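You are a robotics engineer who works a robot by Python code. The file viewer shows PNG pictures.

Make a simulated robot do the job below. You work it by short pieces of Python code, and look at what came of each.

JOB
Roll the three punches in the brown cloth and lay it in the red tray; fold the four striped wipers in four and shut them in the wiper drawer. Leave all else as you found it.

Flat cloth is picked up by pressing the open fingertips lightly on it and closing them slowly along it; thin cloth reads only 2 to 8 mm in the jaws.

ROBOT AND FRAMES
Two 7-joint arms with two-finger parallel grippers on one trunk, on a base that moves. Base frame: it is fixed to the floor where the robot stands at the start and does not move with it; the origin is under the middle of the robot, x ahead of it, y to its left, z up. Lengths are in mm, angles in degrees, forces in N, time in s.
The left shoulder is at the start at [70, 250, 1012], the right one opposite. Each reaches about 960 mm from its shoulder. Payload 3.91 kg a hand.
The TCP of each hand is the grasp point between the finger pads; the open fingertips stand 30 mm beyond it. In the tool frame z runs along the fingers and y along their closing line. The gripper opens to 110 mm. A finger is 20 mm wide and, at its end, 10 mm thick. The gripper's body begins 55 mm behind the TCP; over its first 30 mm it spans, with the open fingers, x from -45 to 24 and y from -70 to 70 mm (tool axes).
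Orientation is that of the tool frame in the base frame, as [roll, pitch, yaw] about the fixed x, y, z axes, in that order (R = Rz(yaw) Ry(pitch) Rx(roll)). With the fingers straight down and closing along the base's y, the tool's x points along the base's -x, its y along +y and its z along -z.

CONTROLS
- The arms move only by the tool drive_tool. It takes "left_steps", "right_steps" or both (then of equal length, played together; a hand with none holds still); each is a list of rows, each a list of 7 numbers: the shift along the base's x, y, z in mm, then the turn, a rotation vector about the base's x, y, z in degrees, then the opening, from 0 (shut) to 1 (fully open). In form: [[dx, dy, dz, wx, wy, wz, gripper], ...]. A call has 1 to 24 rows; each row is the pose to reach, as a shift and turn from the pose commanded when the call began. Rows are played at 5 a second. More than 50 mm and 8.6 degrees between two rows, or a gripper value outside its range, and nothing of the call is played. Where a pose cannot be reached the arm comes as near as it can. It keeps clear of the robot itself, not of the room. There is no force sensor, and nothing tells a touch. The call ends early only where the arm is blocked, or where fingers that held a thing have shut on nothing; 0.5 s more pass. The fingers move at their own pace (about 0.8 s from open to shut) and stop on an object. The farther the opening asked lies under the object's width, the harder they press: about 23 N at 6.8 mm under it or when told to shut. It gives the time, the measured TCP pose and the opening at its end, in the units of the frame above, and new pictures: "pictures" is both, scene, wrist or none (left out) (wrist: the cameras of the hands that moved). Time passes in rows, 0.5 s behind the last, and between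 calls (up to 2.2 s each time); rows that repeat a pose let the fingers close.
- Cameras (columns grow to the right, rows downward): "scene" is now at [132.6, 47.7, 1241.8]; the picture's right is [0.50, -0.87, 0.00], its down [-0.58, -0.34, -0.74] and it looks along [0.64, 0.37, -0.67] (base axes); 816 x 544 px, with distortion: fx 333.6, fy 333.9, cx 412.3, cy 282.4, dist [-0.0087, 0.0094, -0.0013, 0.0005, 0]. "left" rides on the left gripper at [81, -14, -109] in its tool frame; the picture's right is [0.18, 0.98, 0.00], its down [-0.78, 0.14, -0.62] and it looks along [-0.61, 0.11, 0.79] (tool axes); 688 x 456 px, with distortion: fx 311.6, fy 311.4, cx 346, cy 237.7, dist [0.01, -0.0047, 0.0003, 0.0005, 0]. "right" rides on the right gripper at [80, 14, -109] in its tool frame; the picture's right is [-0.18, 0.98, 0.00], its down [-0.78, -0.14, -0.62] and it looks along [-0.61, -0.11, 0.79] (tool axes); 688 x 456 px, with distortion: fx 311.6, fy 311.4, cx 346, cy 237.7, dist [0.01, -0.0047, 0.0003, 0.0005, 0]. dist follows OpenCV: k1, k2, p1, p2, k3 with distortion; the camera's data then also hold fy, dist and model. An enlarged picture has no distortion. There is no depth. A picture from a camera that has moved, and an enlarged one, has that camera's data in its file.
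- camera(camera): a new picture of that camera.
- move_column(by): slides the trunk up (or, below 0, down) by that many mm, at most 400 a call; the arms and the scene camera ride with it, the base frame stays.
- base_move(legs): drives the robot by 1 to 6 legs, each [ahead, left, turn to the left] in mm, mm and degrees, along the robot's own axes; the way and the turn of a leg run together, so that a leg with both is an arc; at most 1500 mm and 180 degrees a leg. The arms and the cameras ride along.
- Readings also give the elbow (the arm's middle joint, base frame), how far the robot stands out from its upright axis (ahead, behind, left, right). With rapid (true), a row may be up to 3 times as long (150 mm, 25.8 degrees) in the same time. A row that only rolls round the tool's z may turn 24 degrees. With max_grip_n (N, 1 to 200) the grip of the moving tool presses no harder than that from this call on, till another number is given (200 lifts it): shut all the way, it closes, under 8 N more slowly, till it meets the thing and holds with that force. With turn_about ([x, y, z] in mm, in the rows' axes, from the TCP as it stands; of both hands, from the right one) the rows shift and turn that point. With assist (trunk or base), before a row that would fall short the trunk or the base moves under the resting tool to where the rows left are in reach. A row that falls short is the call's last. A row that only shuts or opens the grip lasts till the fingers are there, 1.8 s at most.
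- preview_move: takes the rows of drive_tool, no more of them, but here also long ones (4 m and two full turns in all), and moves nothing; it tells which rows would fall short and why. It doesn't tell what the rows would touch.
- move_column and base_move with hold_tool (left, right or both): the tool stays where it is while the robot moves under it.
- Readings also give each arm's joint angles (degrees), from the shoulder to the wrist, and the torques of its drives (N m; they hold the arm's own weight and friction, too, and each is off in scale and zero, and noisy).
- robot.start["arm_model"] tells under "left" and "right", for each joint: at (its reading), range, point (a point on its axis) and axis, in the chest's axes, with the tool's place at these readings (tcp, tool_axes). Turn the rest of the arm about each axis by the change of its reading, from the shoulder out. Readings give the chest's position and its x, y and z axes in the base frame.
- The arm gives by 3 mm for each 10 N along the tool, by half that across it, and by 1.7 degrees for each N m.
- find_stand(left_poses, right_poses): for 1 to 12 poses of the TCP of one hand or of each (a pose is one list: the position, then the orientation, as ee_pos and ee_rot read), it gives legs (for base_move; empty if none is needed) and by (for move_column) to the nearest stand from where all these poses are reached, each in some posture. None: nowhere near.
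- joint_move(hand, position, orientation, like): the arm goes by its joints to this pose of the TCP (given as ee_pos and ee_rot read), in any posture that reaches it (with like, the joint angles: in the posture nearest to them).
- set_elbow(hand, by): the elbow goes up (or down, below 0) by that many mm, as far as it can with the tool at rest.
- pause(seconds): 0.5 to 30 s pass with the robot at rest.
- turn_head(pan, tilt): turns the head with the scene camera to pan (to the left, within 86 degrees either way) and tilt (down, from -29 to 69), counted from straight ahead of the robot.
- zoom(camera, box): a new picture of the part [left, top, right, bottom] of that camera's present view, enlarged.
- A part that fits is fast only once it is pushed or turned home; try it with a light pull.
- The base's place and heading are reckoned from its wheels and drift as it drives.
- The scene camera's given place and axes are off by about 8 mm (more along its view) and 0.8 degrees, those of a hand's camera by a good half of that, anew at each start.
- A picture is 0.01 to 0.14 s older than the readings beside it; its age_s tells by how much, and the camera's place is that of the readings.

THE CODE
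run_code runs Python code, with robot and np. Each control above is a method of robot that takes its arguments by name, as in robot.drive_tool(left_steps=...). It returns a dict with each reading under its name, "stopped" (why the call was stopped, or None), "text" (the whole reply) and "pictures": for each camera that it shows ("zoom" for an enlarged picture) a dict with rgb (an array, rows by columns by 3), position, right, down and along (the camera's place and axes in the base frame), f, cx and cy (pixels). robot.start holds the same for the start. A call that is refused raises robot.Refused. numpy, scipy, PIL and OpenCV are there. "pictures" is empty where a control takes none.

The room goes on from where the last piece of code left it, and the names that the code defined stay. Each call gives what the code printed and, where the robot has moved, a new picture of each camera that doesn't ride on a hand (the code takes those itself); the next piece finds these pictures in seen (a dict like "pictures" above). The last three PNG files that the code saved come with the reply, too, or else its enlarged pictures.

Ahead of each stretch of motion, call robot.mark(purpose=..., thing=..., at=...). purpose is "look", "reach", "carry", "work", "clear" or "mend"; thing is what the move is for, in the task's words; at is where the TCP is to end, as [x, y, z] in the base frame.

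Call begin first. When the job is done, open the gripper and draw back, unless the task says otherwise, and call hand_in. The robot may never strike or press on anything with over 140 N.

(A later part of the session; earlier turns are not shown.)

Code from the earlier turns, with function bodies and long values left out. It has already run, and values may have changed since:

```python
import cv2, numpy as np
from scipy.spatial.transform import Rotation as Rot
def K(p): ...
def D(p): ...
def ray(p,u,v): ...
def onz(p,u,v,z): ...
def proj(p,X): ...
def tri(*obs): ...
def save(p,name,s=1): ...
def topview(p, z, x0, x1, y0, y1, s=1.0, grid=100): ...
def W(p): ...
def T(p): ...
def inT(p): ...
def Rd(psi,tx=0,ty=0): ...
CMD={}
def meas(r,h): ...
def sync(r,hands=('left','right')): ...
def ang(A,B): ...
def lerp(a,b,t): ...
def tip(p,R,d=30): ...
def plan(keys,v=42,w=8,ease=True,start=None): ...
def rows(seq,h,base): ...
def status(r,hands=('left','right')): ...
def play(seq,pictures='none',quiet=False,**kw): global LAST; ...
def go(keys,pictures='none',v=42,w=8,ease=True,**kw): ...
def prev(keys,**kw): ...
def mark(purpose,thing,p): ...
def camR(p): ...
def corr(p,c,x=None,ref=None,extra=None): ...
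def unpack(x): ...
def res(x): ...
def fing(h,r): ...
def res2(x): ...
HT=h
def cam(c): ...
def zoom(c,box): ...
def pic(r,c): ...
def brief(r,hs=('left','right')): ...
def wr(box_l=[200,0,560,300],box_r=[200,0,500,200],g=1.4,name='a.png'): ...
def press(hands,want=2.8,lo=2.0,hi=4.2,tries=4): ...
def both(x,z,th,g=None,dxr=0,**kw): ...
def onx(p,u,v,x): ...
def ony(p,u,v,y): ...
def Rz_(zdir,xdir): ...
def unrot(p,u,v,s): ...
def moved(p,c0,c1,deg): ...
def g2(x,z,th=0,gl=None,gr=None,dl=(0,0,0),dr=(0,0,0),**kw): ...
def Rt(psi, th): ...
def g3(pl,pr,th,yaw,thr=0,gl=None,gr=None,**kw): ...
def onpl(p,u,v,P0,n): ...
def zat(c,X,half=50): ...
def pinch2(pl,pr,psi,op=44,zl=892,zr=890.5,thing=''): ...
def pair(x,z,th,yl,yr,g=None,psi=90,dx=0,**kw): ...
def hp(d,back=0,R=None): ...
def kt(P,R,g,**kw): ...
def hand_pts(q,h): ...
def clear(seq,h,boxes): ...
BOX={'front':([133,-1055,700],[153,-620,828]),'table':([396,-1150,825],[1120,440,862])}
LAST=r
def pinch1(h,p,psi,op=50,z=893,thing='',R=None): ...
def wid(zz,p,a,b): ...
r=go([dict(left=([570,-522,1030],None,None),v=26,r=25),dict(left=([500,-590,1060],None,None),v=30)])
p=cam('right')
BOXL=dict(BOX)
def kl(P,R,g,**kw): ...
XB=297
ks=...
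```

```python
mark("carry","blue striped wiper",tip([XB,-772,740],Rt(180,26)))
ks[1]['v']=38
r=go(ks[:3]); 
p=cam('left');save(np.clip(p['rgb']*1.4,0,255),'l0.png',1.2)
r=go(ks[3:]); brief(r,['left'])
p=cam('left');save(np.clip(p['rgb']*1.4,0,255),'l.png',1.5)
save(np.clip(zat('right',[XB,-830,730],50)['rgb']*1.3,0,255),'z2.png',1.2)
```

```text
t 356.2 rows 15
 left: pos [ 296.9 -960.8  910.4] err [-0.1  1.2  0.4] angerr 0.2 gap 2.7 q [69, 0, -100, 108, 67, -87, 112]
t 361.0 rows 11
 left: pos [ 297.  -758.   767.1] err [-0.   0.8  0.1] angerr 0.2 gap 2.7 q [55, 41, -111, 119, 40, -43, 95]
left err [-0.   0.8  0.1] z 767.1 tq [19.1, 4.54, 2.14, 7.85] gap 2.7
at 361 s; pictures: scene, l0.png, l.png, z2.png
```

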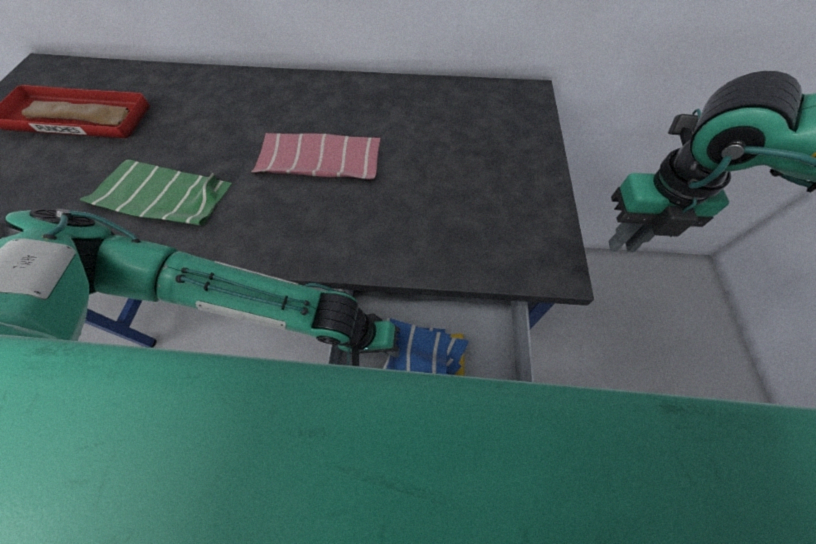

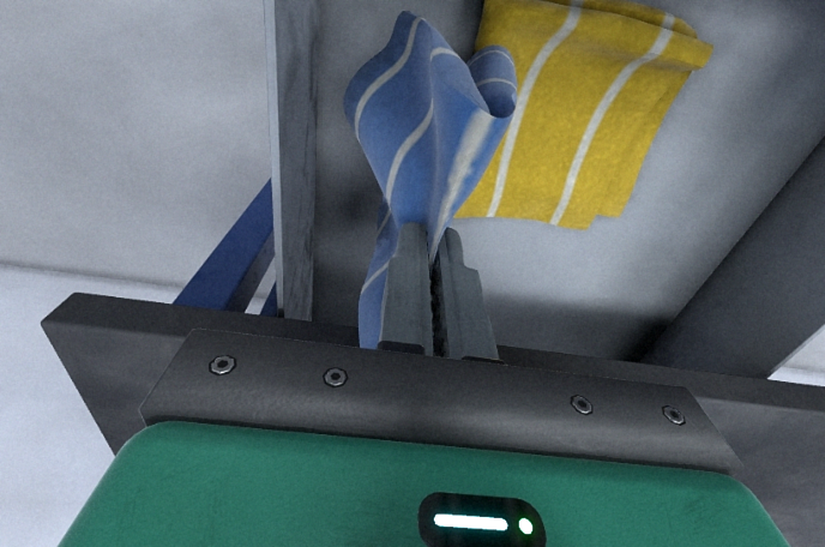

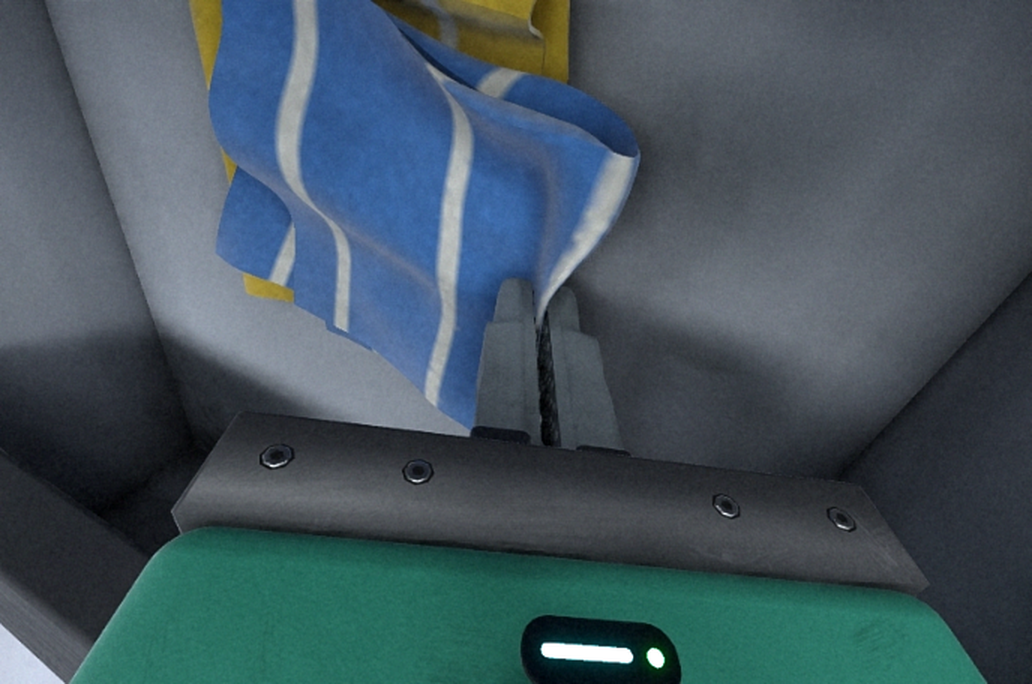

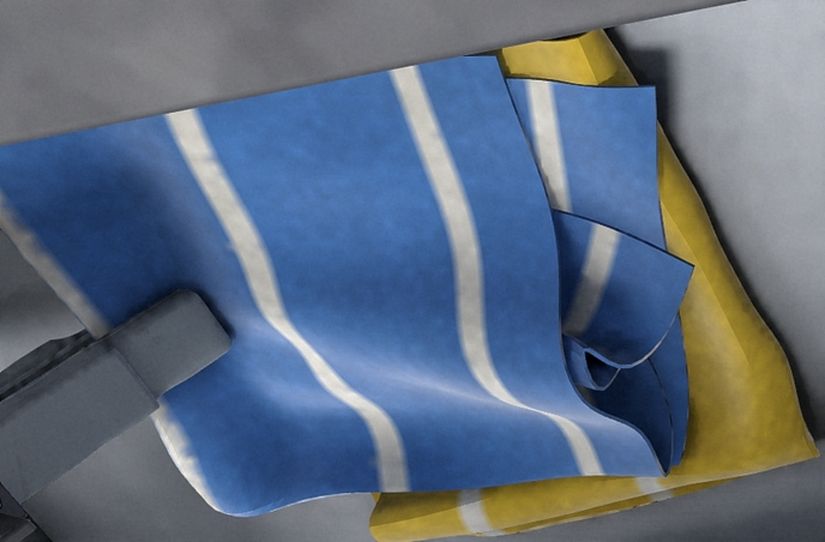

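```python
z=zat('scene',[XB+20,-850,730],45)
save(np.clip(z['rgb']*1.6,0,255),'z.png',1.2)
p=cam('left')
save(np.clip(topview(p,728,170,420,-1000,-690,2.5,50)*1.5,0,255),'t.png',1)
save(np.clip(topview(zat('right',[XB,-830,730],60),728,170,420,-1000,-690,2.5,50)*1.3,0,255),'t2.png',1)
```

```text
at 361 s; pictures: z.png, t.png, t2.png
```

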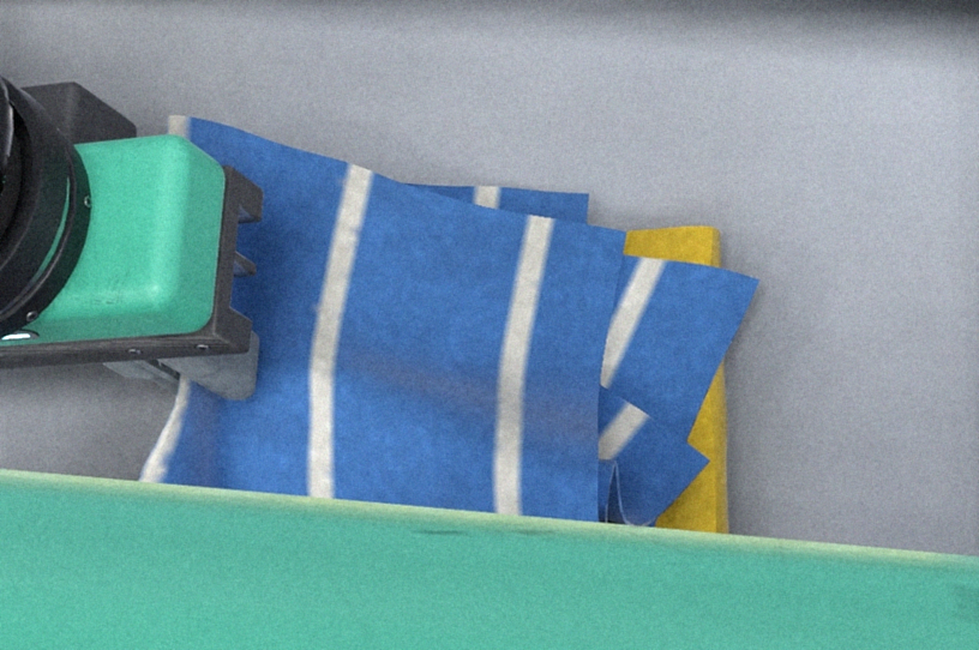

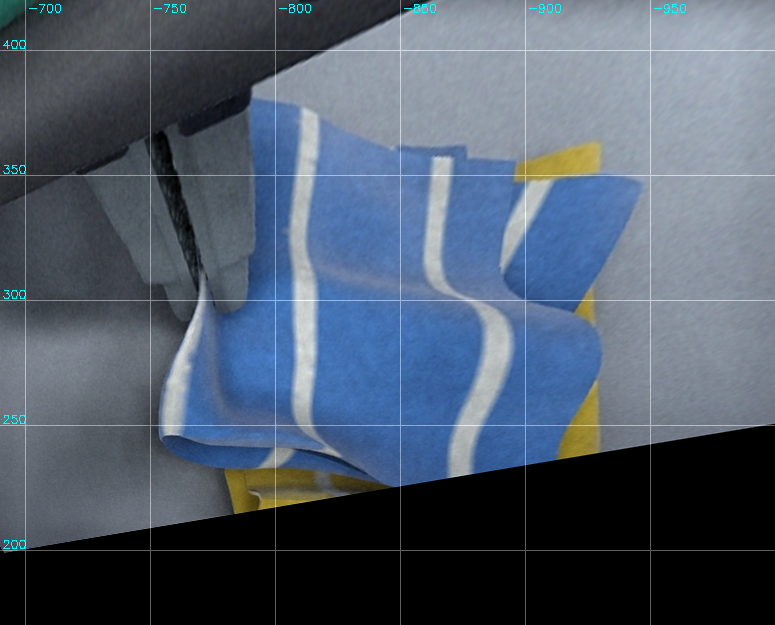

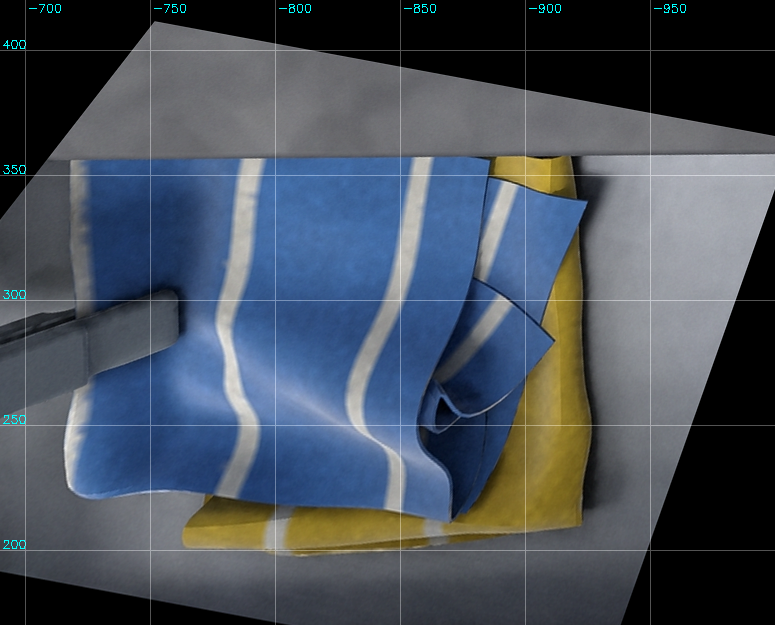

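```python
ks=[kl([XB,-805,790],Rt(180,15),0,r=25,v=28),kl([XB,-850,890],Rt(180,0),0,r=40,v=30),kl([XB+5,-870,1035],Rt(180,0),0,r=60),kl([548,-955,1035],Rt(180,0),0)]
ks2=[kl([548,-940,1008],Rt(180,4),0,r=15,v=25),kl([548,-862,972],Rt(180,17),0,r=30,v=25),kl([548,-795,899],Rt(180,26),0,r=15,v=25),kl([548,-765,882],Rt(180,26),0,v=25)]
print(clear(plan(ks+ks2),'left',BOXL)); prev(ks+ks2)
mark("mend","blue striped wiper",tip([548,-765,882],Rt(180,26)))
r=go(ks); brief(r,['left'])
p=cam('left');save(np.clip(p['rgb']*1.4,0,255),'l.png',1.5)
save(np.clip(zat('scene',[548,-955,HT+100],55)['rgb']*1.5,0,255),'z.png',1.2)
p=cam('right');save(np.clip(p['rgb']*1.3,0,255),'r.png',1.5)
```

```text
{'front': (46.9, 0), 'table': (15.6, 26), 'lwall': (13.5, 0), 'rwall': (194.0, 4), 'floor': (29.9, 0)}
27 rows: every row is in reach
t 365.4 rows 17
 left: pos [ 548.3 -954.6 1064.6] err [ 0.3  0.4 -0.4] angerr 0.1 gap 2.7 q [86, 2, -87, 78, 85, -92, 78]
left err [ 0.3  0.4 -0.4] z 1064.6 tq [35.59, 0.66, 4.8, 2.84] gap 2.7
at 367 s; pictures: scene, l.png, z.png, r.png
```

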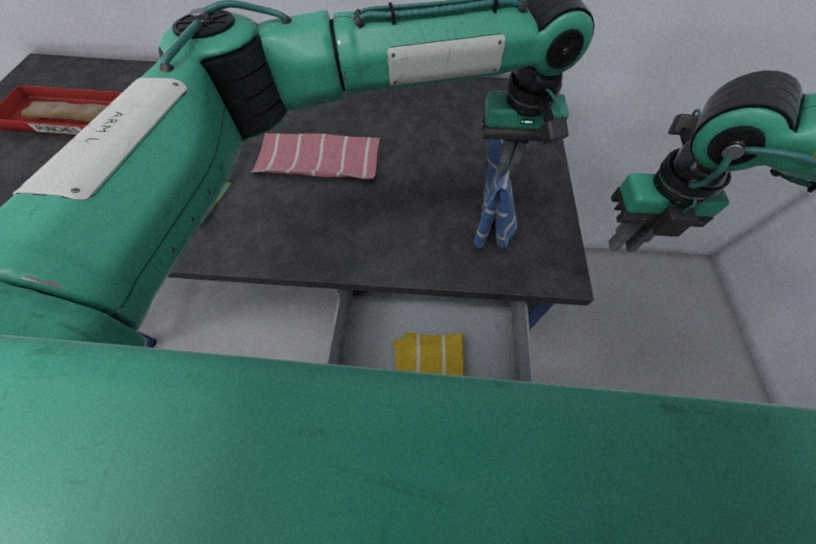

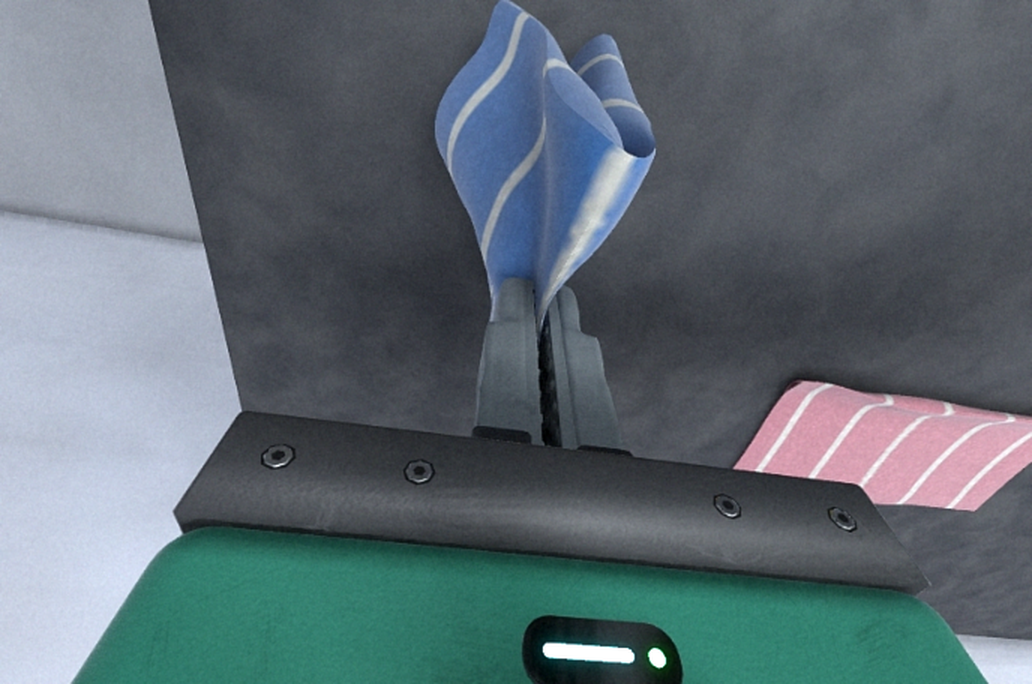

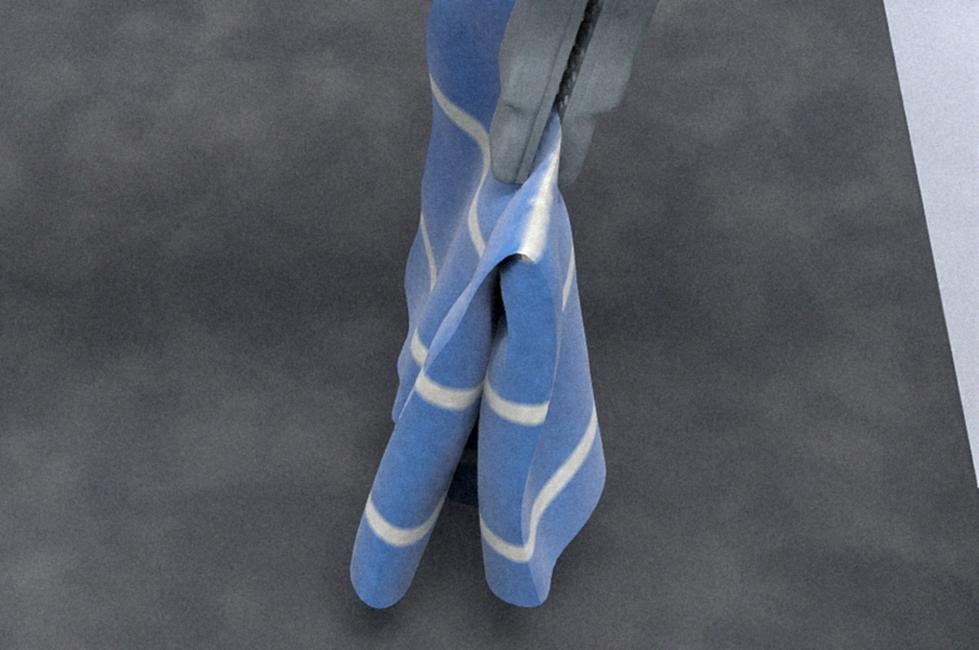

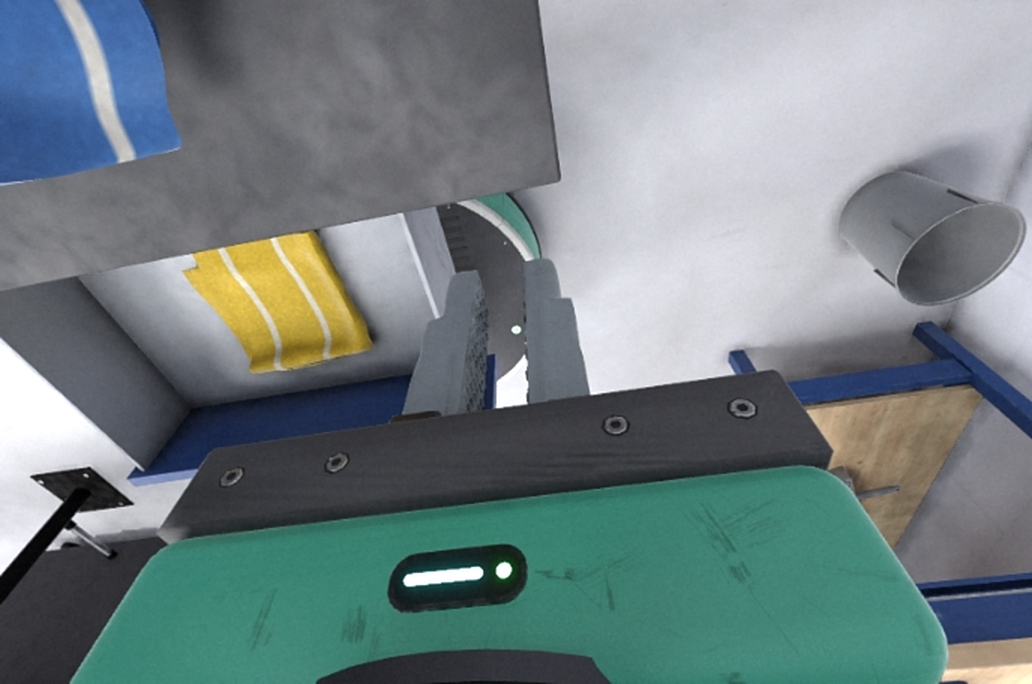

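```python
ks3=[kl([548,-763,882],Rt(180,24),16,gv=8),kl([548,-735,895],Rt(180,10),18,v=14,w=6,r=10),kl([545,-740,950],Rt(180,0),30,v=30,r=30),kl([540,-800,990],Rt(170,0),44)]
r=go(ks2+ks3); brief(r,['left'])
p=cam('left');save(np.clip(p['rgb']*1.4,0,255),'l.png',1.5)
z=zat('scene',[540,-830,HT+10],50)
save(np.clip(z['rgb']*1.5,0,255),'z.png',1.2)
save(np.clip(topview(z,HT+10,430,680,-990,-680,2.5,50)*1.5,0,255),'t.png',1)
```

```text
t 371.2 rows 19
 left: pos [ 539.4 -798.8 1020.4] err [-0.6  1.2  0.4] angerr 0.4 gap 44.4 q [81, 24, -87, 97, 81, -90, 65]
left err [-0.6  1.2  0.4] z 1020.4 tq [33.91, 0.75, 5.11, 3.51] gap 44.4
at 371 s; pictures: scene, l.png, z.png, t.png
```

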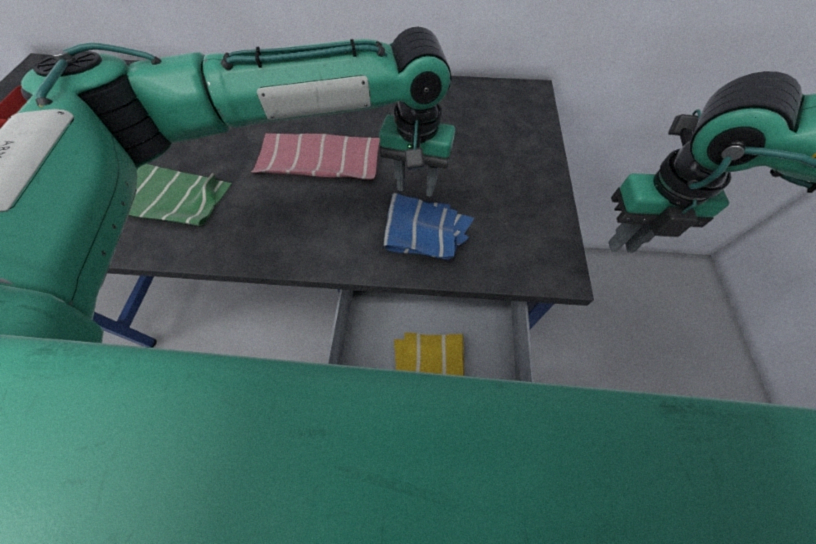

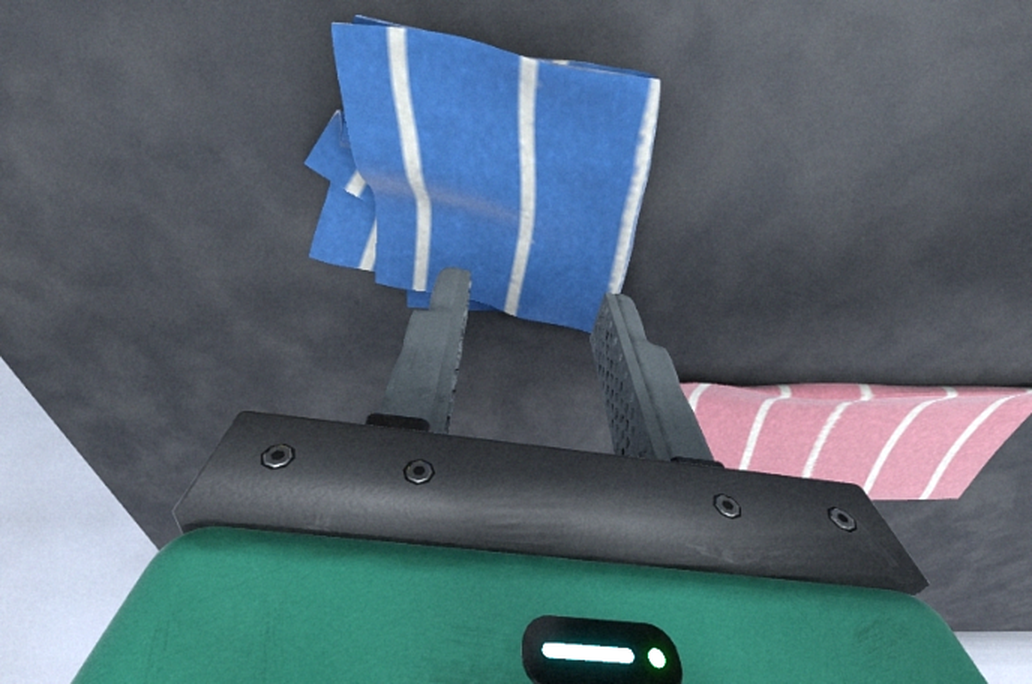

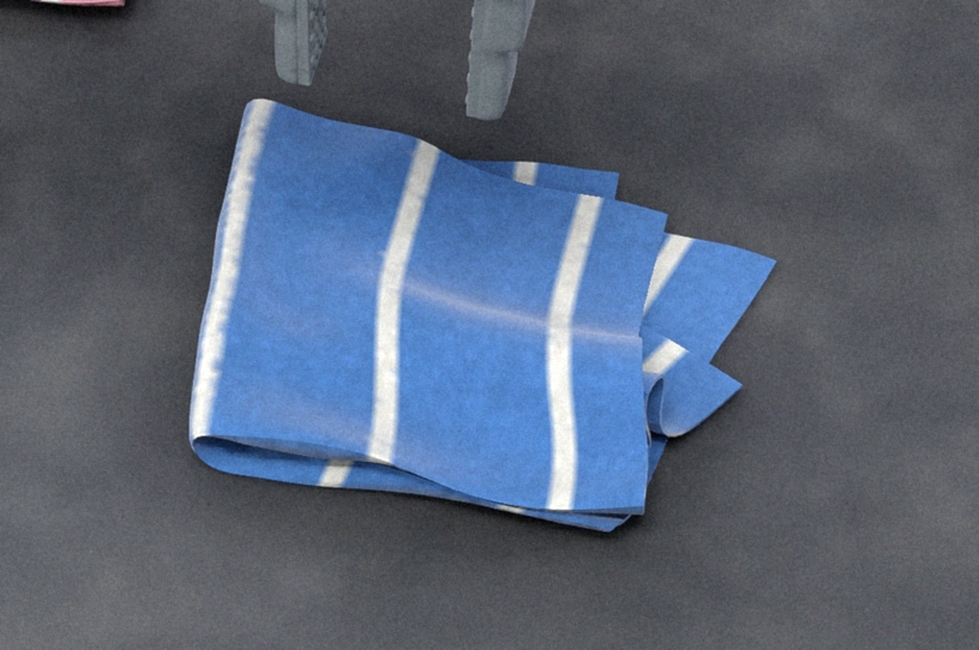

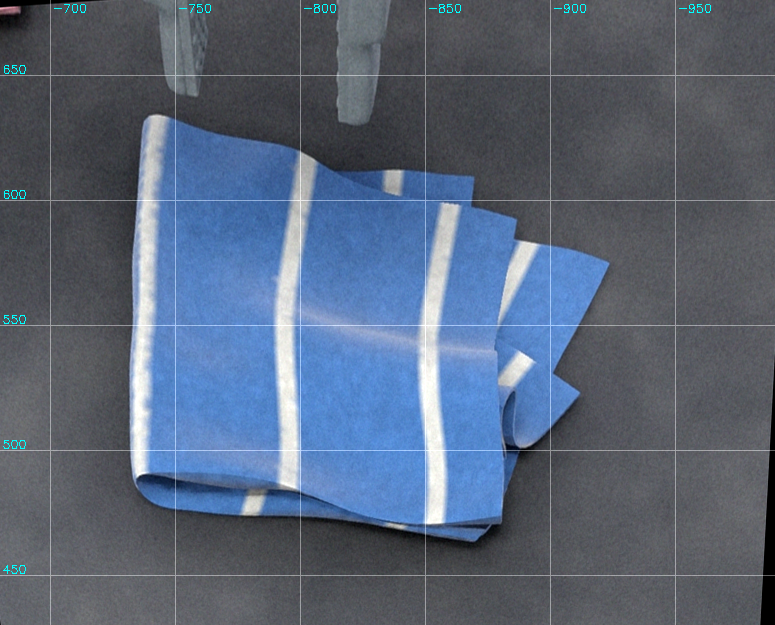

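```python
R=Rd(180)
mark("mend","blue striped wiper",[512,-846,894])
r=go([dict(left=([514,-844,945],R,42),r=15),dict(left=([512,-846,906],R,42),v=24),dict(left=([512,-846,894],R,42),v=8)],quiet=True)
press(['left'],3.0,2.2,4.5)
r=go([dict(left=(None,None,0),gv=5.5)],ease=False,quiet=True); brief(r,['left'])
r=go([dict(left=([512,-835,935],R,0),v=18)],quiet=True); brief(r,['left'])
p=cam('left');save(np.clip(p['rgb']*1.4,0,255),'l.png',1.5)
z=zat('scene',[540,-830,HT+10],50)
save(np.clip(z['rgb']*1.5,0,255),'z.png',1.2)
```

```text
left err [-0.1  0.8  3.1] z 899.4 tq [28.73, 0.29, 2.63, 3.85] gap 41.2
left err [0.2 0.5 3.2] z 899.5 tq [27.96, 1.14, 2.74, 3.37] gap 3.6
left err [-0.5  1.3  0.4] z 935.4 tq [33.04, 0.48, 4.66, 4.44] gap 3.6
at 378 s; pictures: scene, l.png, z.png
```

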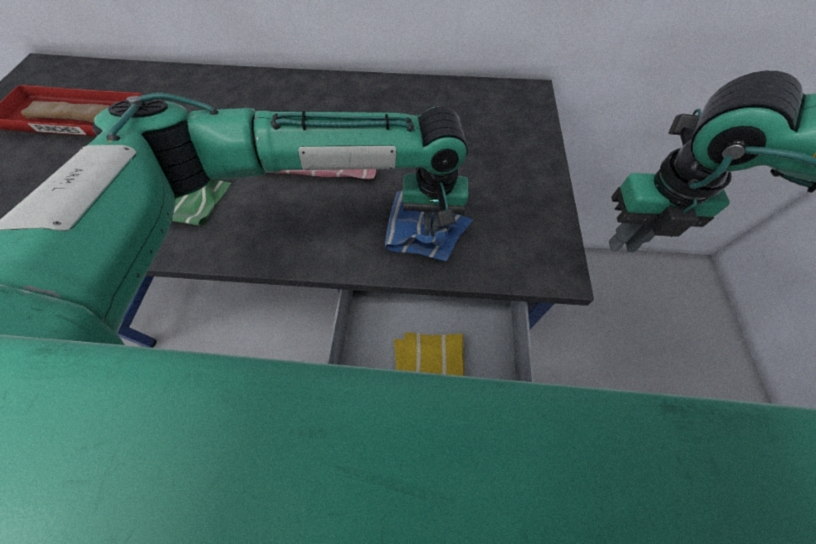

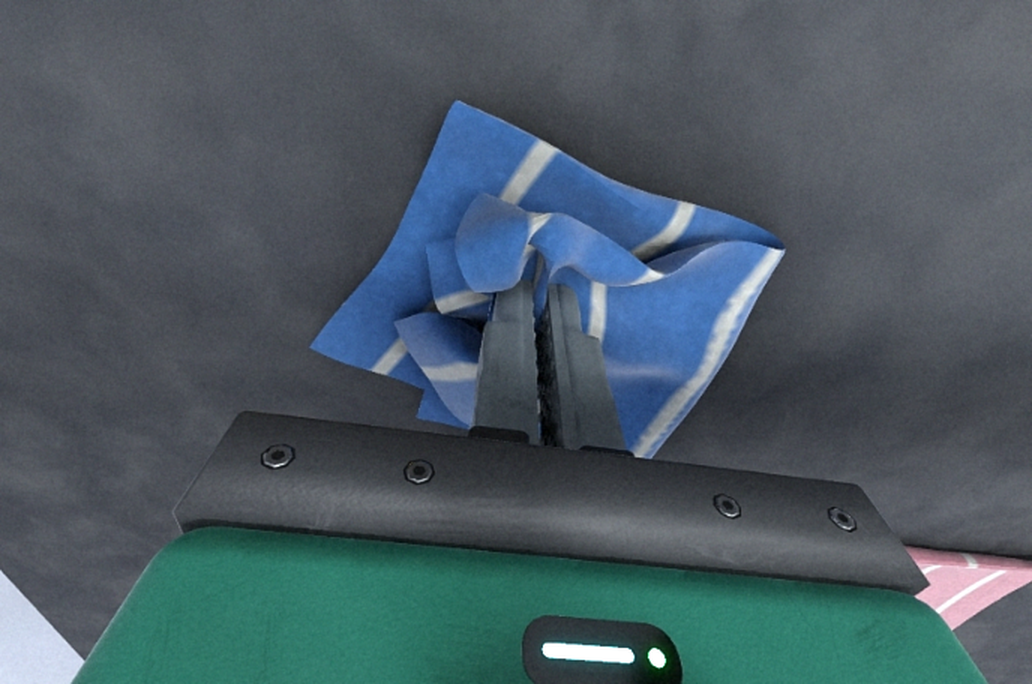

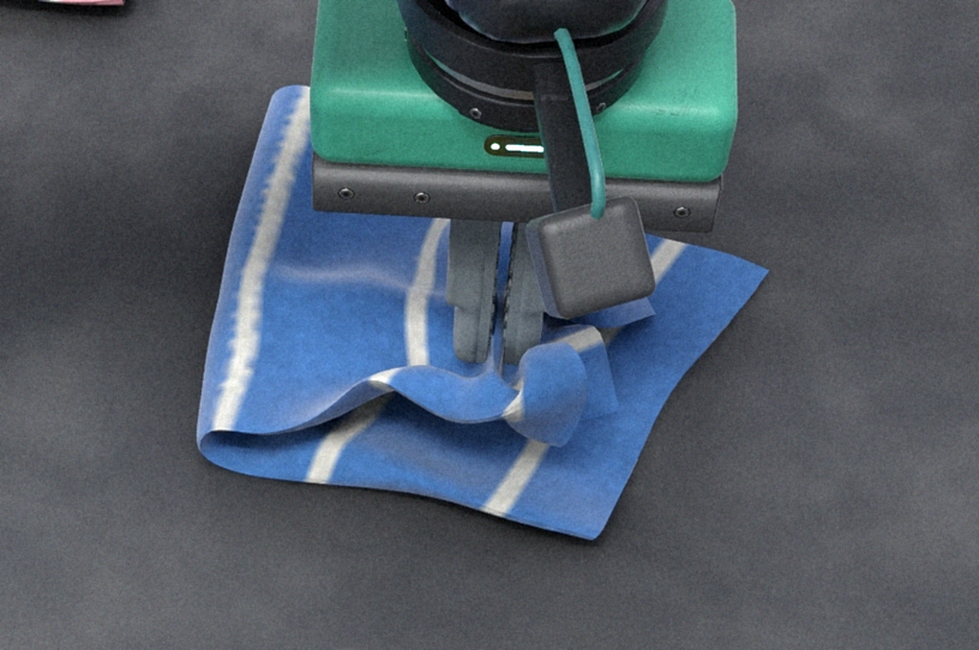

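```python
ks=[kl([512,-790,955],Rt(180,5),0,r=30,v=26),kl([512,-715,968],Rt(180,15),0,r=35,v=26),kl([512,-640,925],Rt(180,28),0,r=25,v=26),kl([512,-600,888],Rt(180,30),0,v=24),
    kl([512,-596,888],Rt(180,28),18,gv=9),kl([512,-565,905],Rt(180,12),22,v=16,w=7,r=10),kl([505,-575,965],Rt(170,0),36,v=30,r=30),kl([500,-600,1000],Rt(150,0),44)]
print(clear(plan(ks),'left',BOXL))
mark("mend","blue striped wiper",tip([512,-600,888],Rt(180,30)))
r=go(ks); brief(r,['left'])
p=cam('left');save(np.clip(p['rgb']*1.4,0,255),'l.png',1.5)
z=zat('scene',[540,-740,HT+10],62)
save(np.clip(z['rgb']*1.5,0,255),'z.png',1.2)
save(np.clip(topview(z,HT+6,430,680,-950,-540,2.5,50)*1.5,0,255),'t.png',1)
```

```text
{'front': (315.5, 11), 'table': (17.6, 13), 'lwall': (82.8, 11), 'rwall': (218.9, 0), 'floor': (179.5, 12)}
t 382.9 rows 21
 left: pos [ 500.  -598.4 1030.1] err [0.  1.6 0.1] angerr 0.2 gap 45.1 q [78, 52, -84, 114, 82, -90, 32]
left err [0.  1.6 0.1] z 1030.1 tq [26.18, 3.27, 4.47, 3.03] gap 45.1
at 383 s; pictures: scene, l.png, z.png, t.png
```

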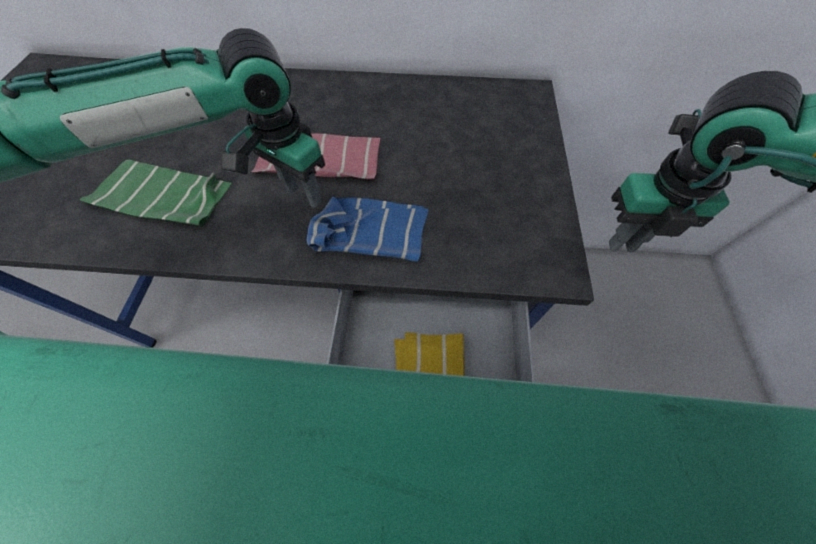

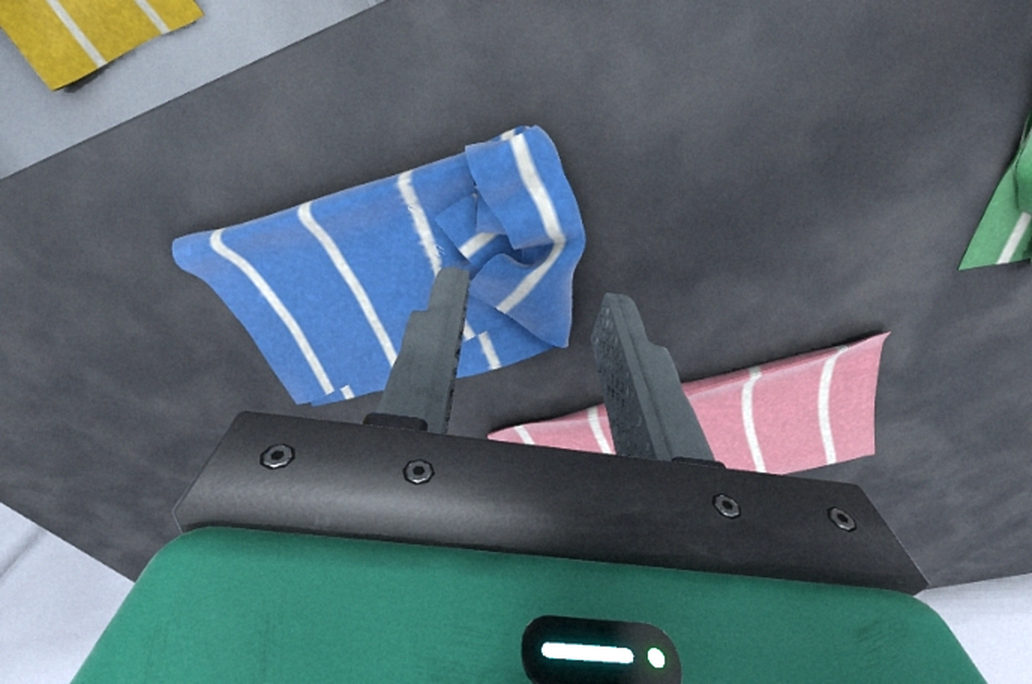

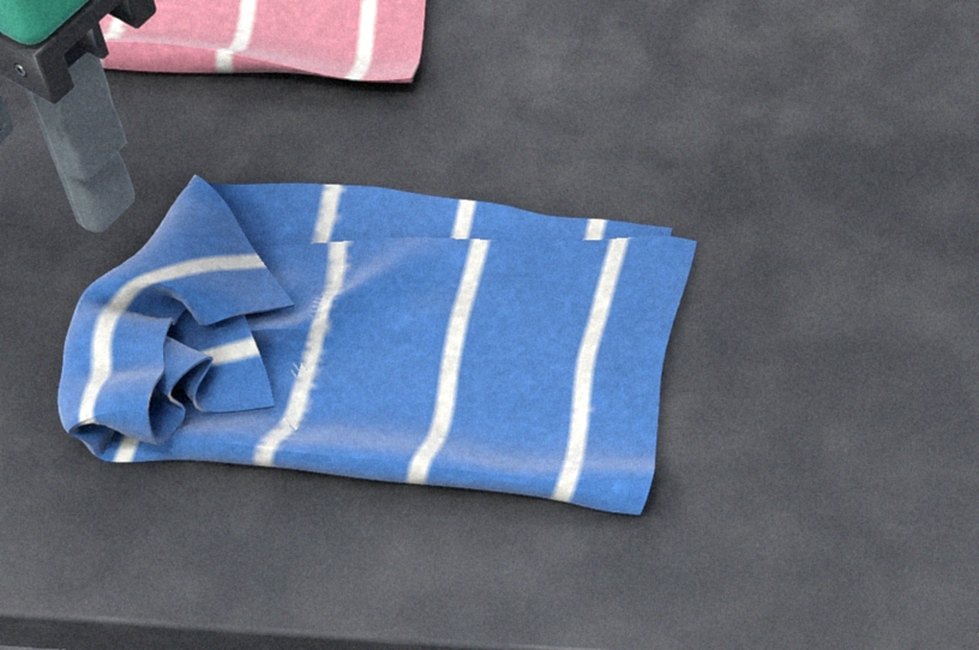

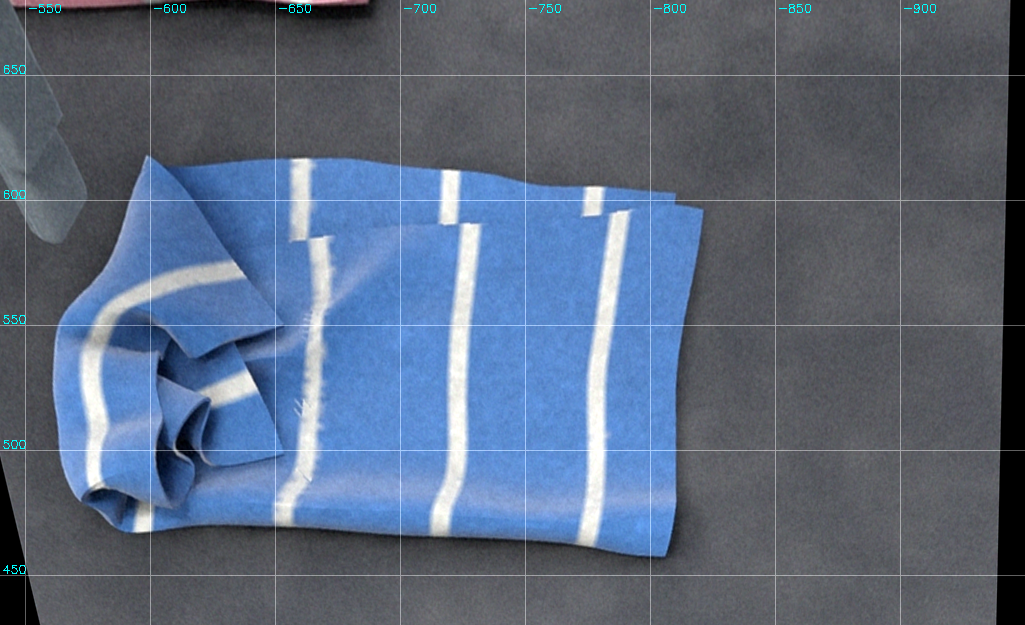

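```python
def Rp(psi,ph):   # pitch: ph>0 leans the wrist toward azimuth psi (the camera side)
    R=Rd(psi); ax=np.array([-np.sin(np.radians(psi)),np.cos(np.radians(psi)),0])
    return Rot.from_rotvec(np.radians(ph)*ax).as_matrix()@R
print(Rp(90,-25)[:,2])
RR=Rp(90,-24); RL=Rp(90,4)
ks=[dict(left=([525,-640,985],Rd(105),62),right=(tip([510,-880,950],Rp(75,-18)),Rp(75,-18),62),r=40),
    dict(left=(tip([532,-664,900],RL),RL,66),right=(tip([528,-792,890],RR),RR,70),v=30,r=8),
    dict(left=(tip([532,-664,869.5],RL),RL,66),right=(tip([528,-792,866.5],RR),RR,70),v=10)]
def selfclear(seq):
    best=1e9
    cur=dict(CMD)
    for q in seq:
        cur.update(q)
        A=hand_pts(cur['left'],'left');B=hand_pts(cur['right'],'right')
        best=min(best,np.linalg.norm(A[:,None]-B[None],axis=2).min())
    return round(best,1)
sq=plan(ks); print(selfclear(sq),clear(sq,'left',BOXL),clear(sq,'right',BOX)); prev(ks)
```

```text
[ 0.   0.4 -0.9]
26.5 {'front': (333.2, 16), 'table': (6.8, 16), 'lwall': (54.9, 16), 'rwall': (353.4, 16), 'floor': (158.8, 16)} {'front': (320.3, 16), 'table': (0.4, 16), 'lwall': (150.9, 16), 'rwall': (160.3, 6), 'floor': (152.4, 16)}
17 rows: every row is in reach
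at 383 s; pictures: scene
```

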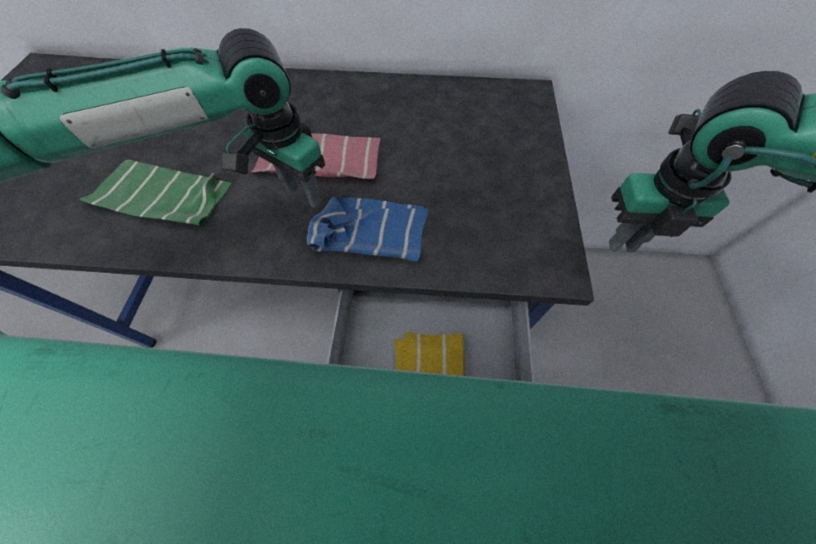

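```python
ks[2]['left']=(tip([532,-664,868.5],RL),RL,66)
mark("mend","blue striped wiper",tip([532,-664,868.5],RL))
r=go(ks); press(['right'],3.2,2.3,4.8); brief(LAST)
mark("mend","blue striped wiper",tip([532,-480,868.5],RL))
r=go([dict(left=(tip([532,-495,868.5],RL),RL,66),v=16,r=10),dict(left=(tip([525,-480,905],Rd(90)),Rd(90),60),v=20)]); brief(r)
p=cam('left');save(np.clip(p['rgb']*1.4,0,255),'l.png',1.5)
z=zat('scene',[540,-660,HT+10],66)
save(np.clip(z['rgb']*1.5,0,255),'z.png',1.2)
save(np.clip(topview(z,HT+6,430,680,-860,-440,2.5,50)*1.5,0,255),'t.png',1)
```

```text
t 387.3 rows 17
 left: pos [ 532.2 -661.1  898.7] err [0.2 0.8 0.3] angerr 0.2 gap 65.1 q [70, 42, -90, 101, 74, -76, -28]
 right: pos [ 528.  -801.8  897.1] err [-0.   2.4  3.2] angerr 0.4 gap 69.0 q [78, 21, -104, 92, -94, 49, -21]
right err [-0.   2.4  3.2] z 897.1 tq [19.05, 2.5, 7.18, 1.44] gap 69.0
left err [0.2 0.8 0.3] z 898.7 tq [30.56, 3.15, 4.56, 4.13] gap 65.1
right err [-0.   2.4  3.2] z 897.1 tq [19.05, 2.5, 7.18, 1.44] gap 69.0
t 390.6 rows 14
 left: pos [ 524.7 -478.1  935.2] err [-0.3  1.9  0.2] angerr 0.2 gap 61.0 q [73, 62, -90, 104, 78, -78, -45]
left err [-0.3  1.9  0.2] z 935.2 tq [25.86, 5.07, 4.39, 3.26] gap 61.0
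right err [0.1 2.5 3.2] z 897.1 tq [18.95, 2.26, 7.31, 1.53] gap 69.0
at 391 s; pictures: scene, l.png, z.png, t.png
```

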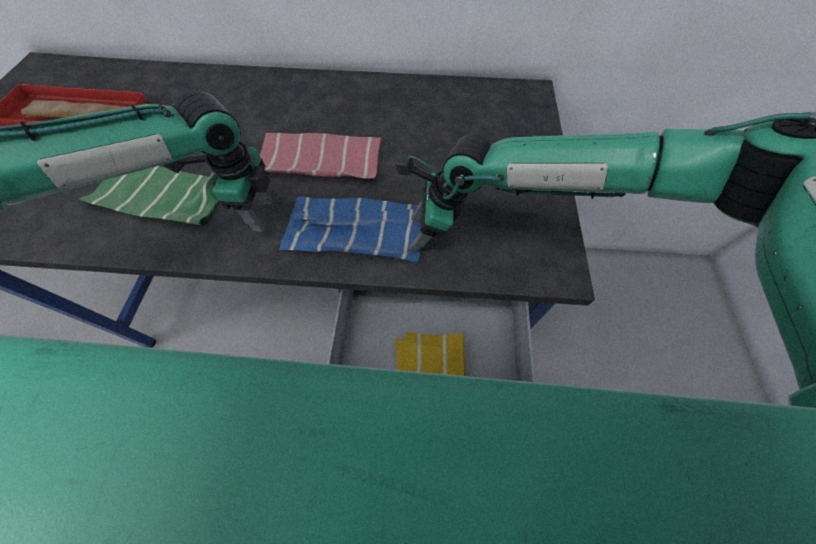

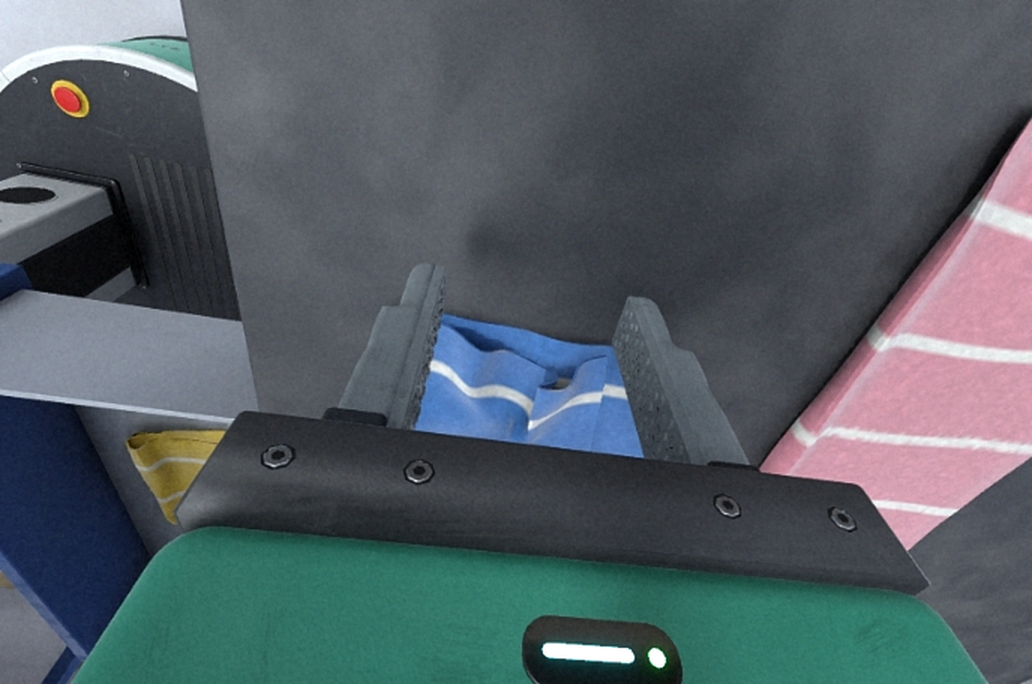

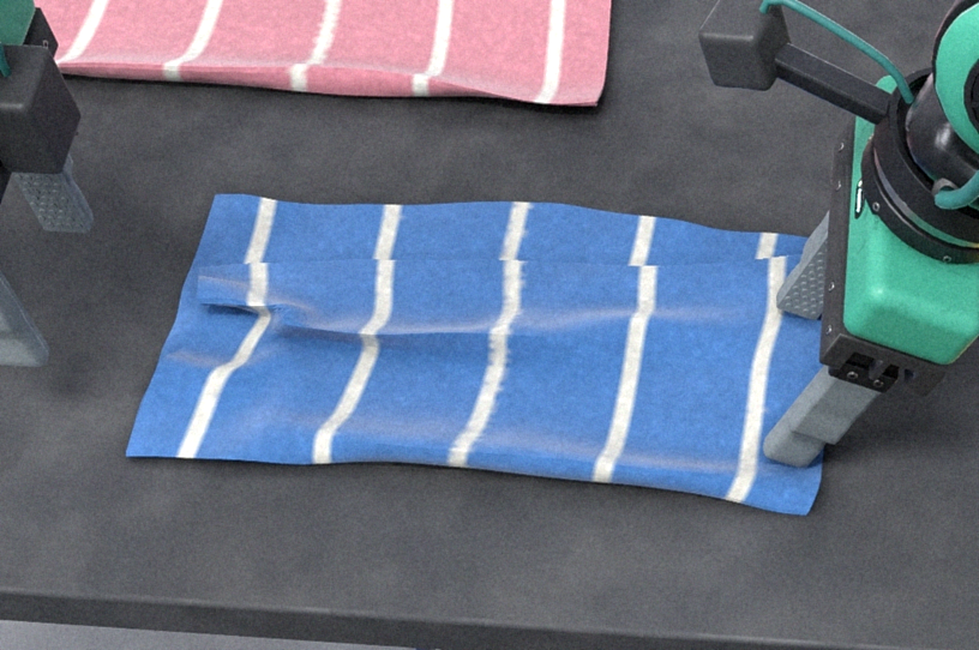

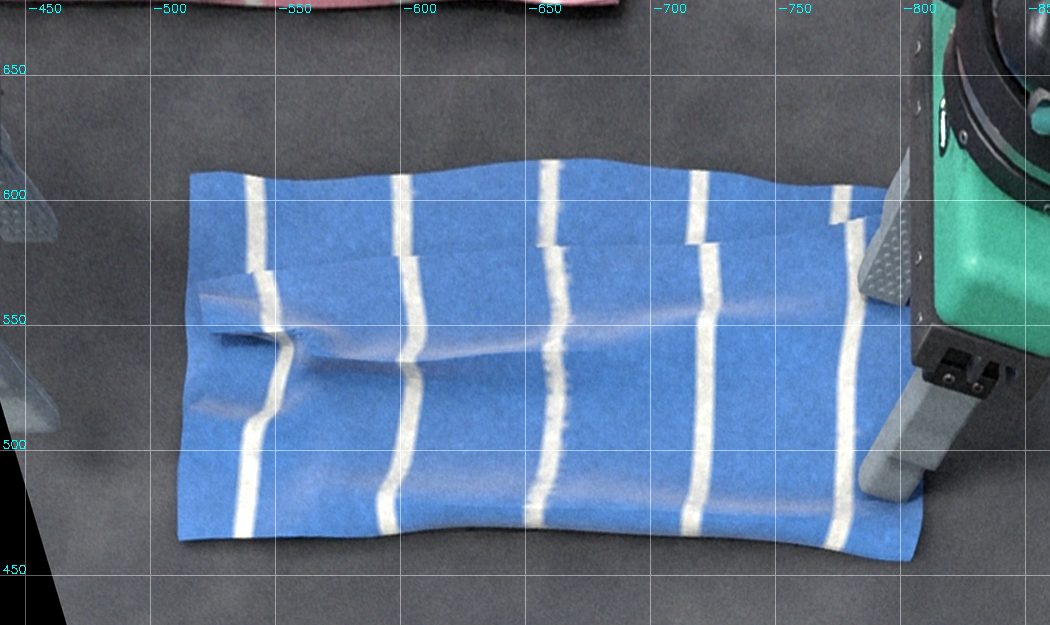

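```python
R=Rd(90)
mark("mend","blue striped wiper",[525,-585,893])
r=go([dict(left=([525,-560,930],R,70),r=15,v=35),dict(left=([525,-585,905],R,70),v=24),dict(left=([525,-585,893.2],R,70),v=8)],quiet=True)
press(['left'],2.6,1.8,4); 
pl=CMD['left'][0]; pr=CMD['right'][0]
r=go([dict(left=(pl+[19,0,0],R,108),right=(pr+[10,0,0],RR,90),gv=6)],ease=False,quiet=True); brief(r)
z=zat('scene',[540,-660,HT+10],66)
save(np.clip(z['rgb']*1.5,0,255),'z.png',1.2)
save(np.clip(topview(z,HT+4,430,680,-860,-440,2.5,50)*1.5,0,255),'t.png',1)
p=cam('right');save(np.clip(p['rgb']*1.2,0,255),'r.png',1.5)
```

```text
left err [0.4 1.  3.1] z 896.3 tq [22.46, 3.65, 2.52, 3.4] gap 70.1
left err [-0.4  0.4  3.1] z 896.3 tq [24.51, 4.09, 2.68, 2.75] gap 107.4
right err [-1.1  2.9  3. ] z 896.9 tq [19.34, 2.32, 7.47, 0.97] gap 89.0
at 394 s; pictures: scene, z.png, t.png, r.png
```

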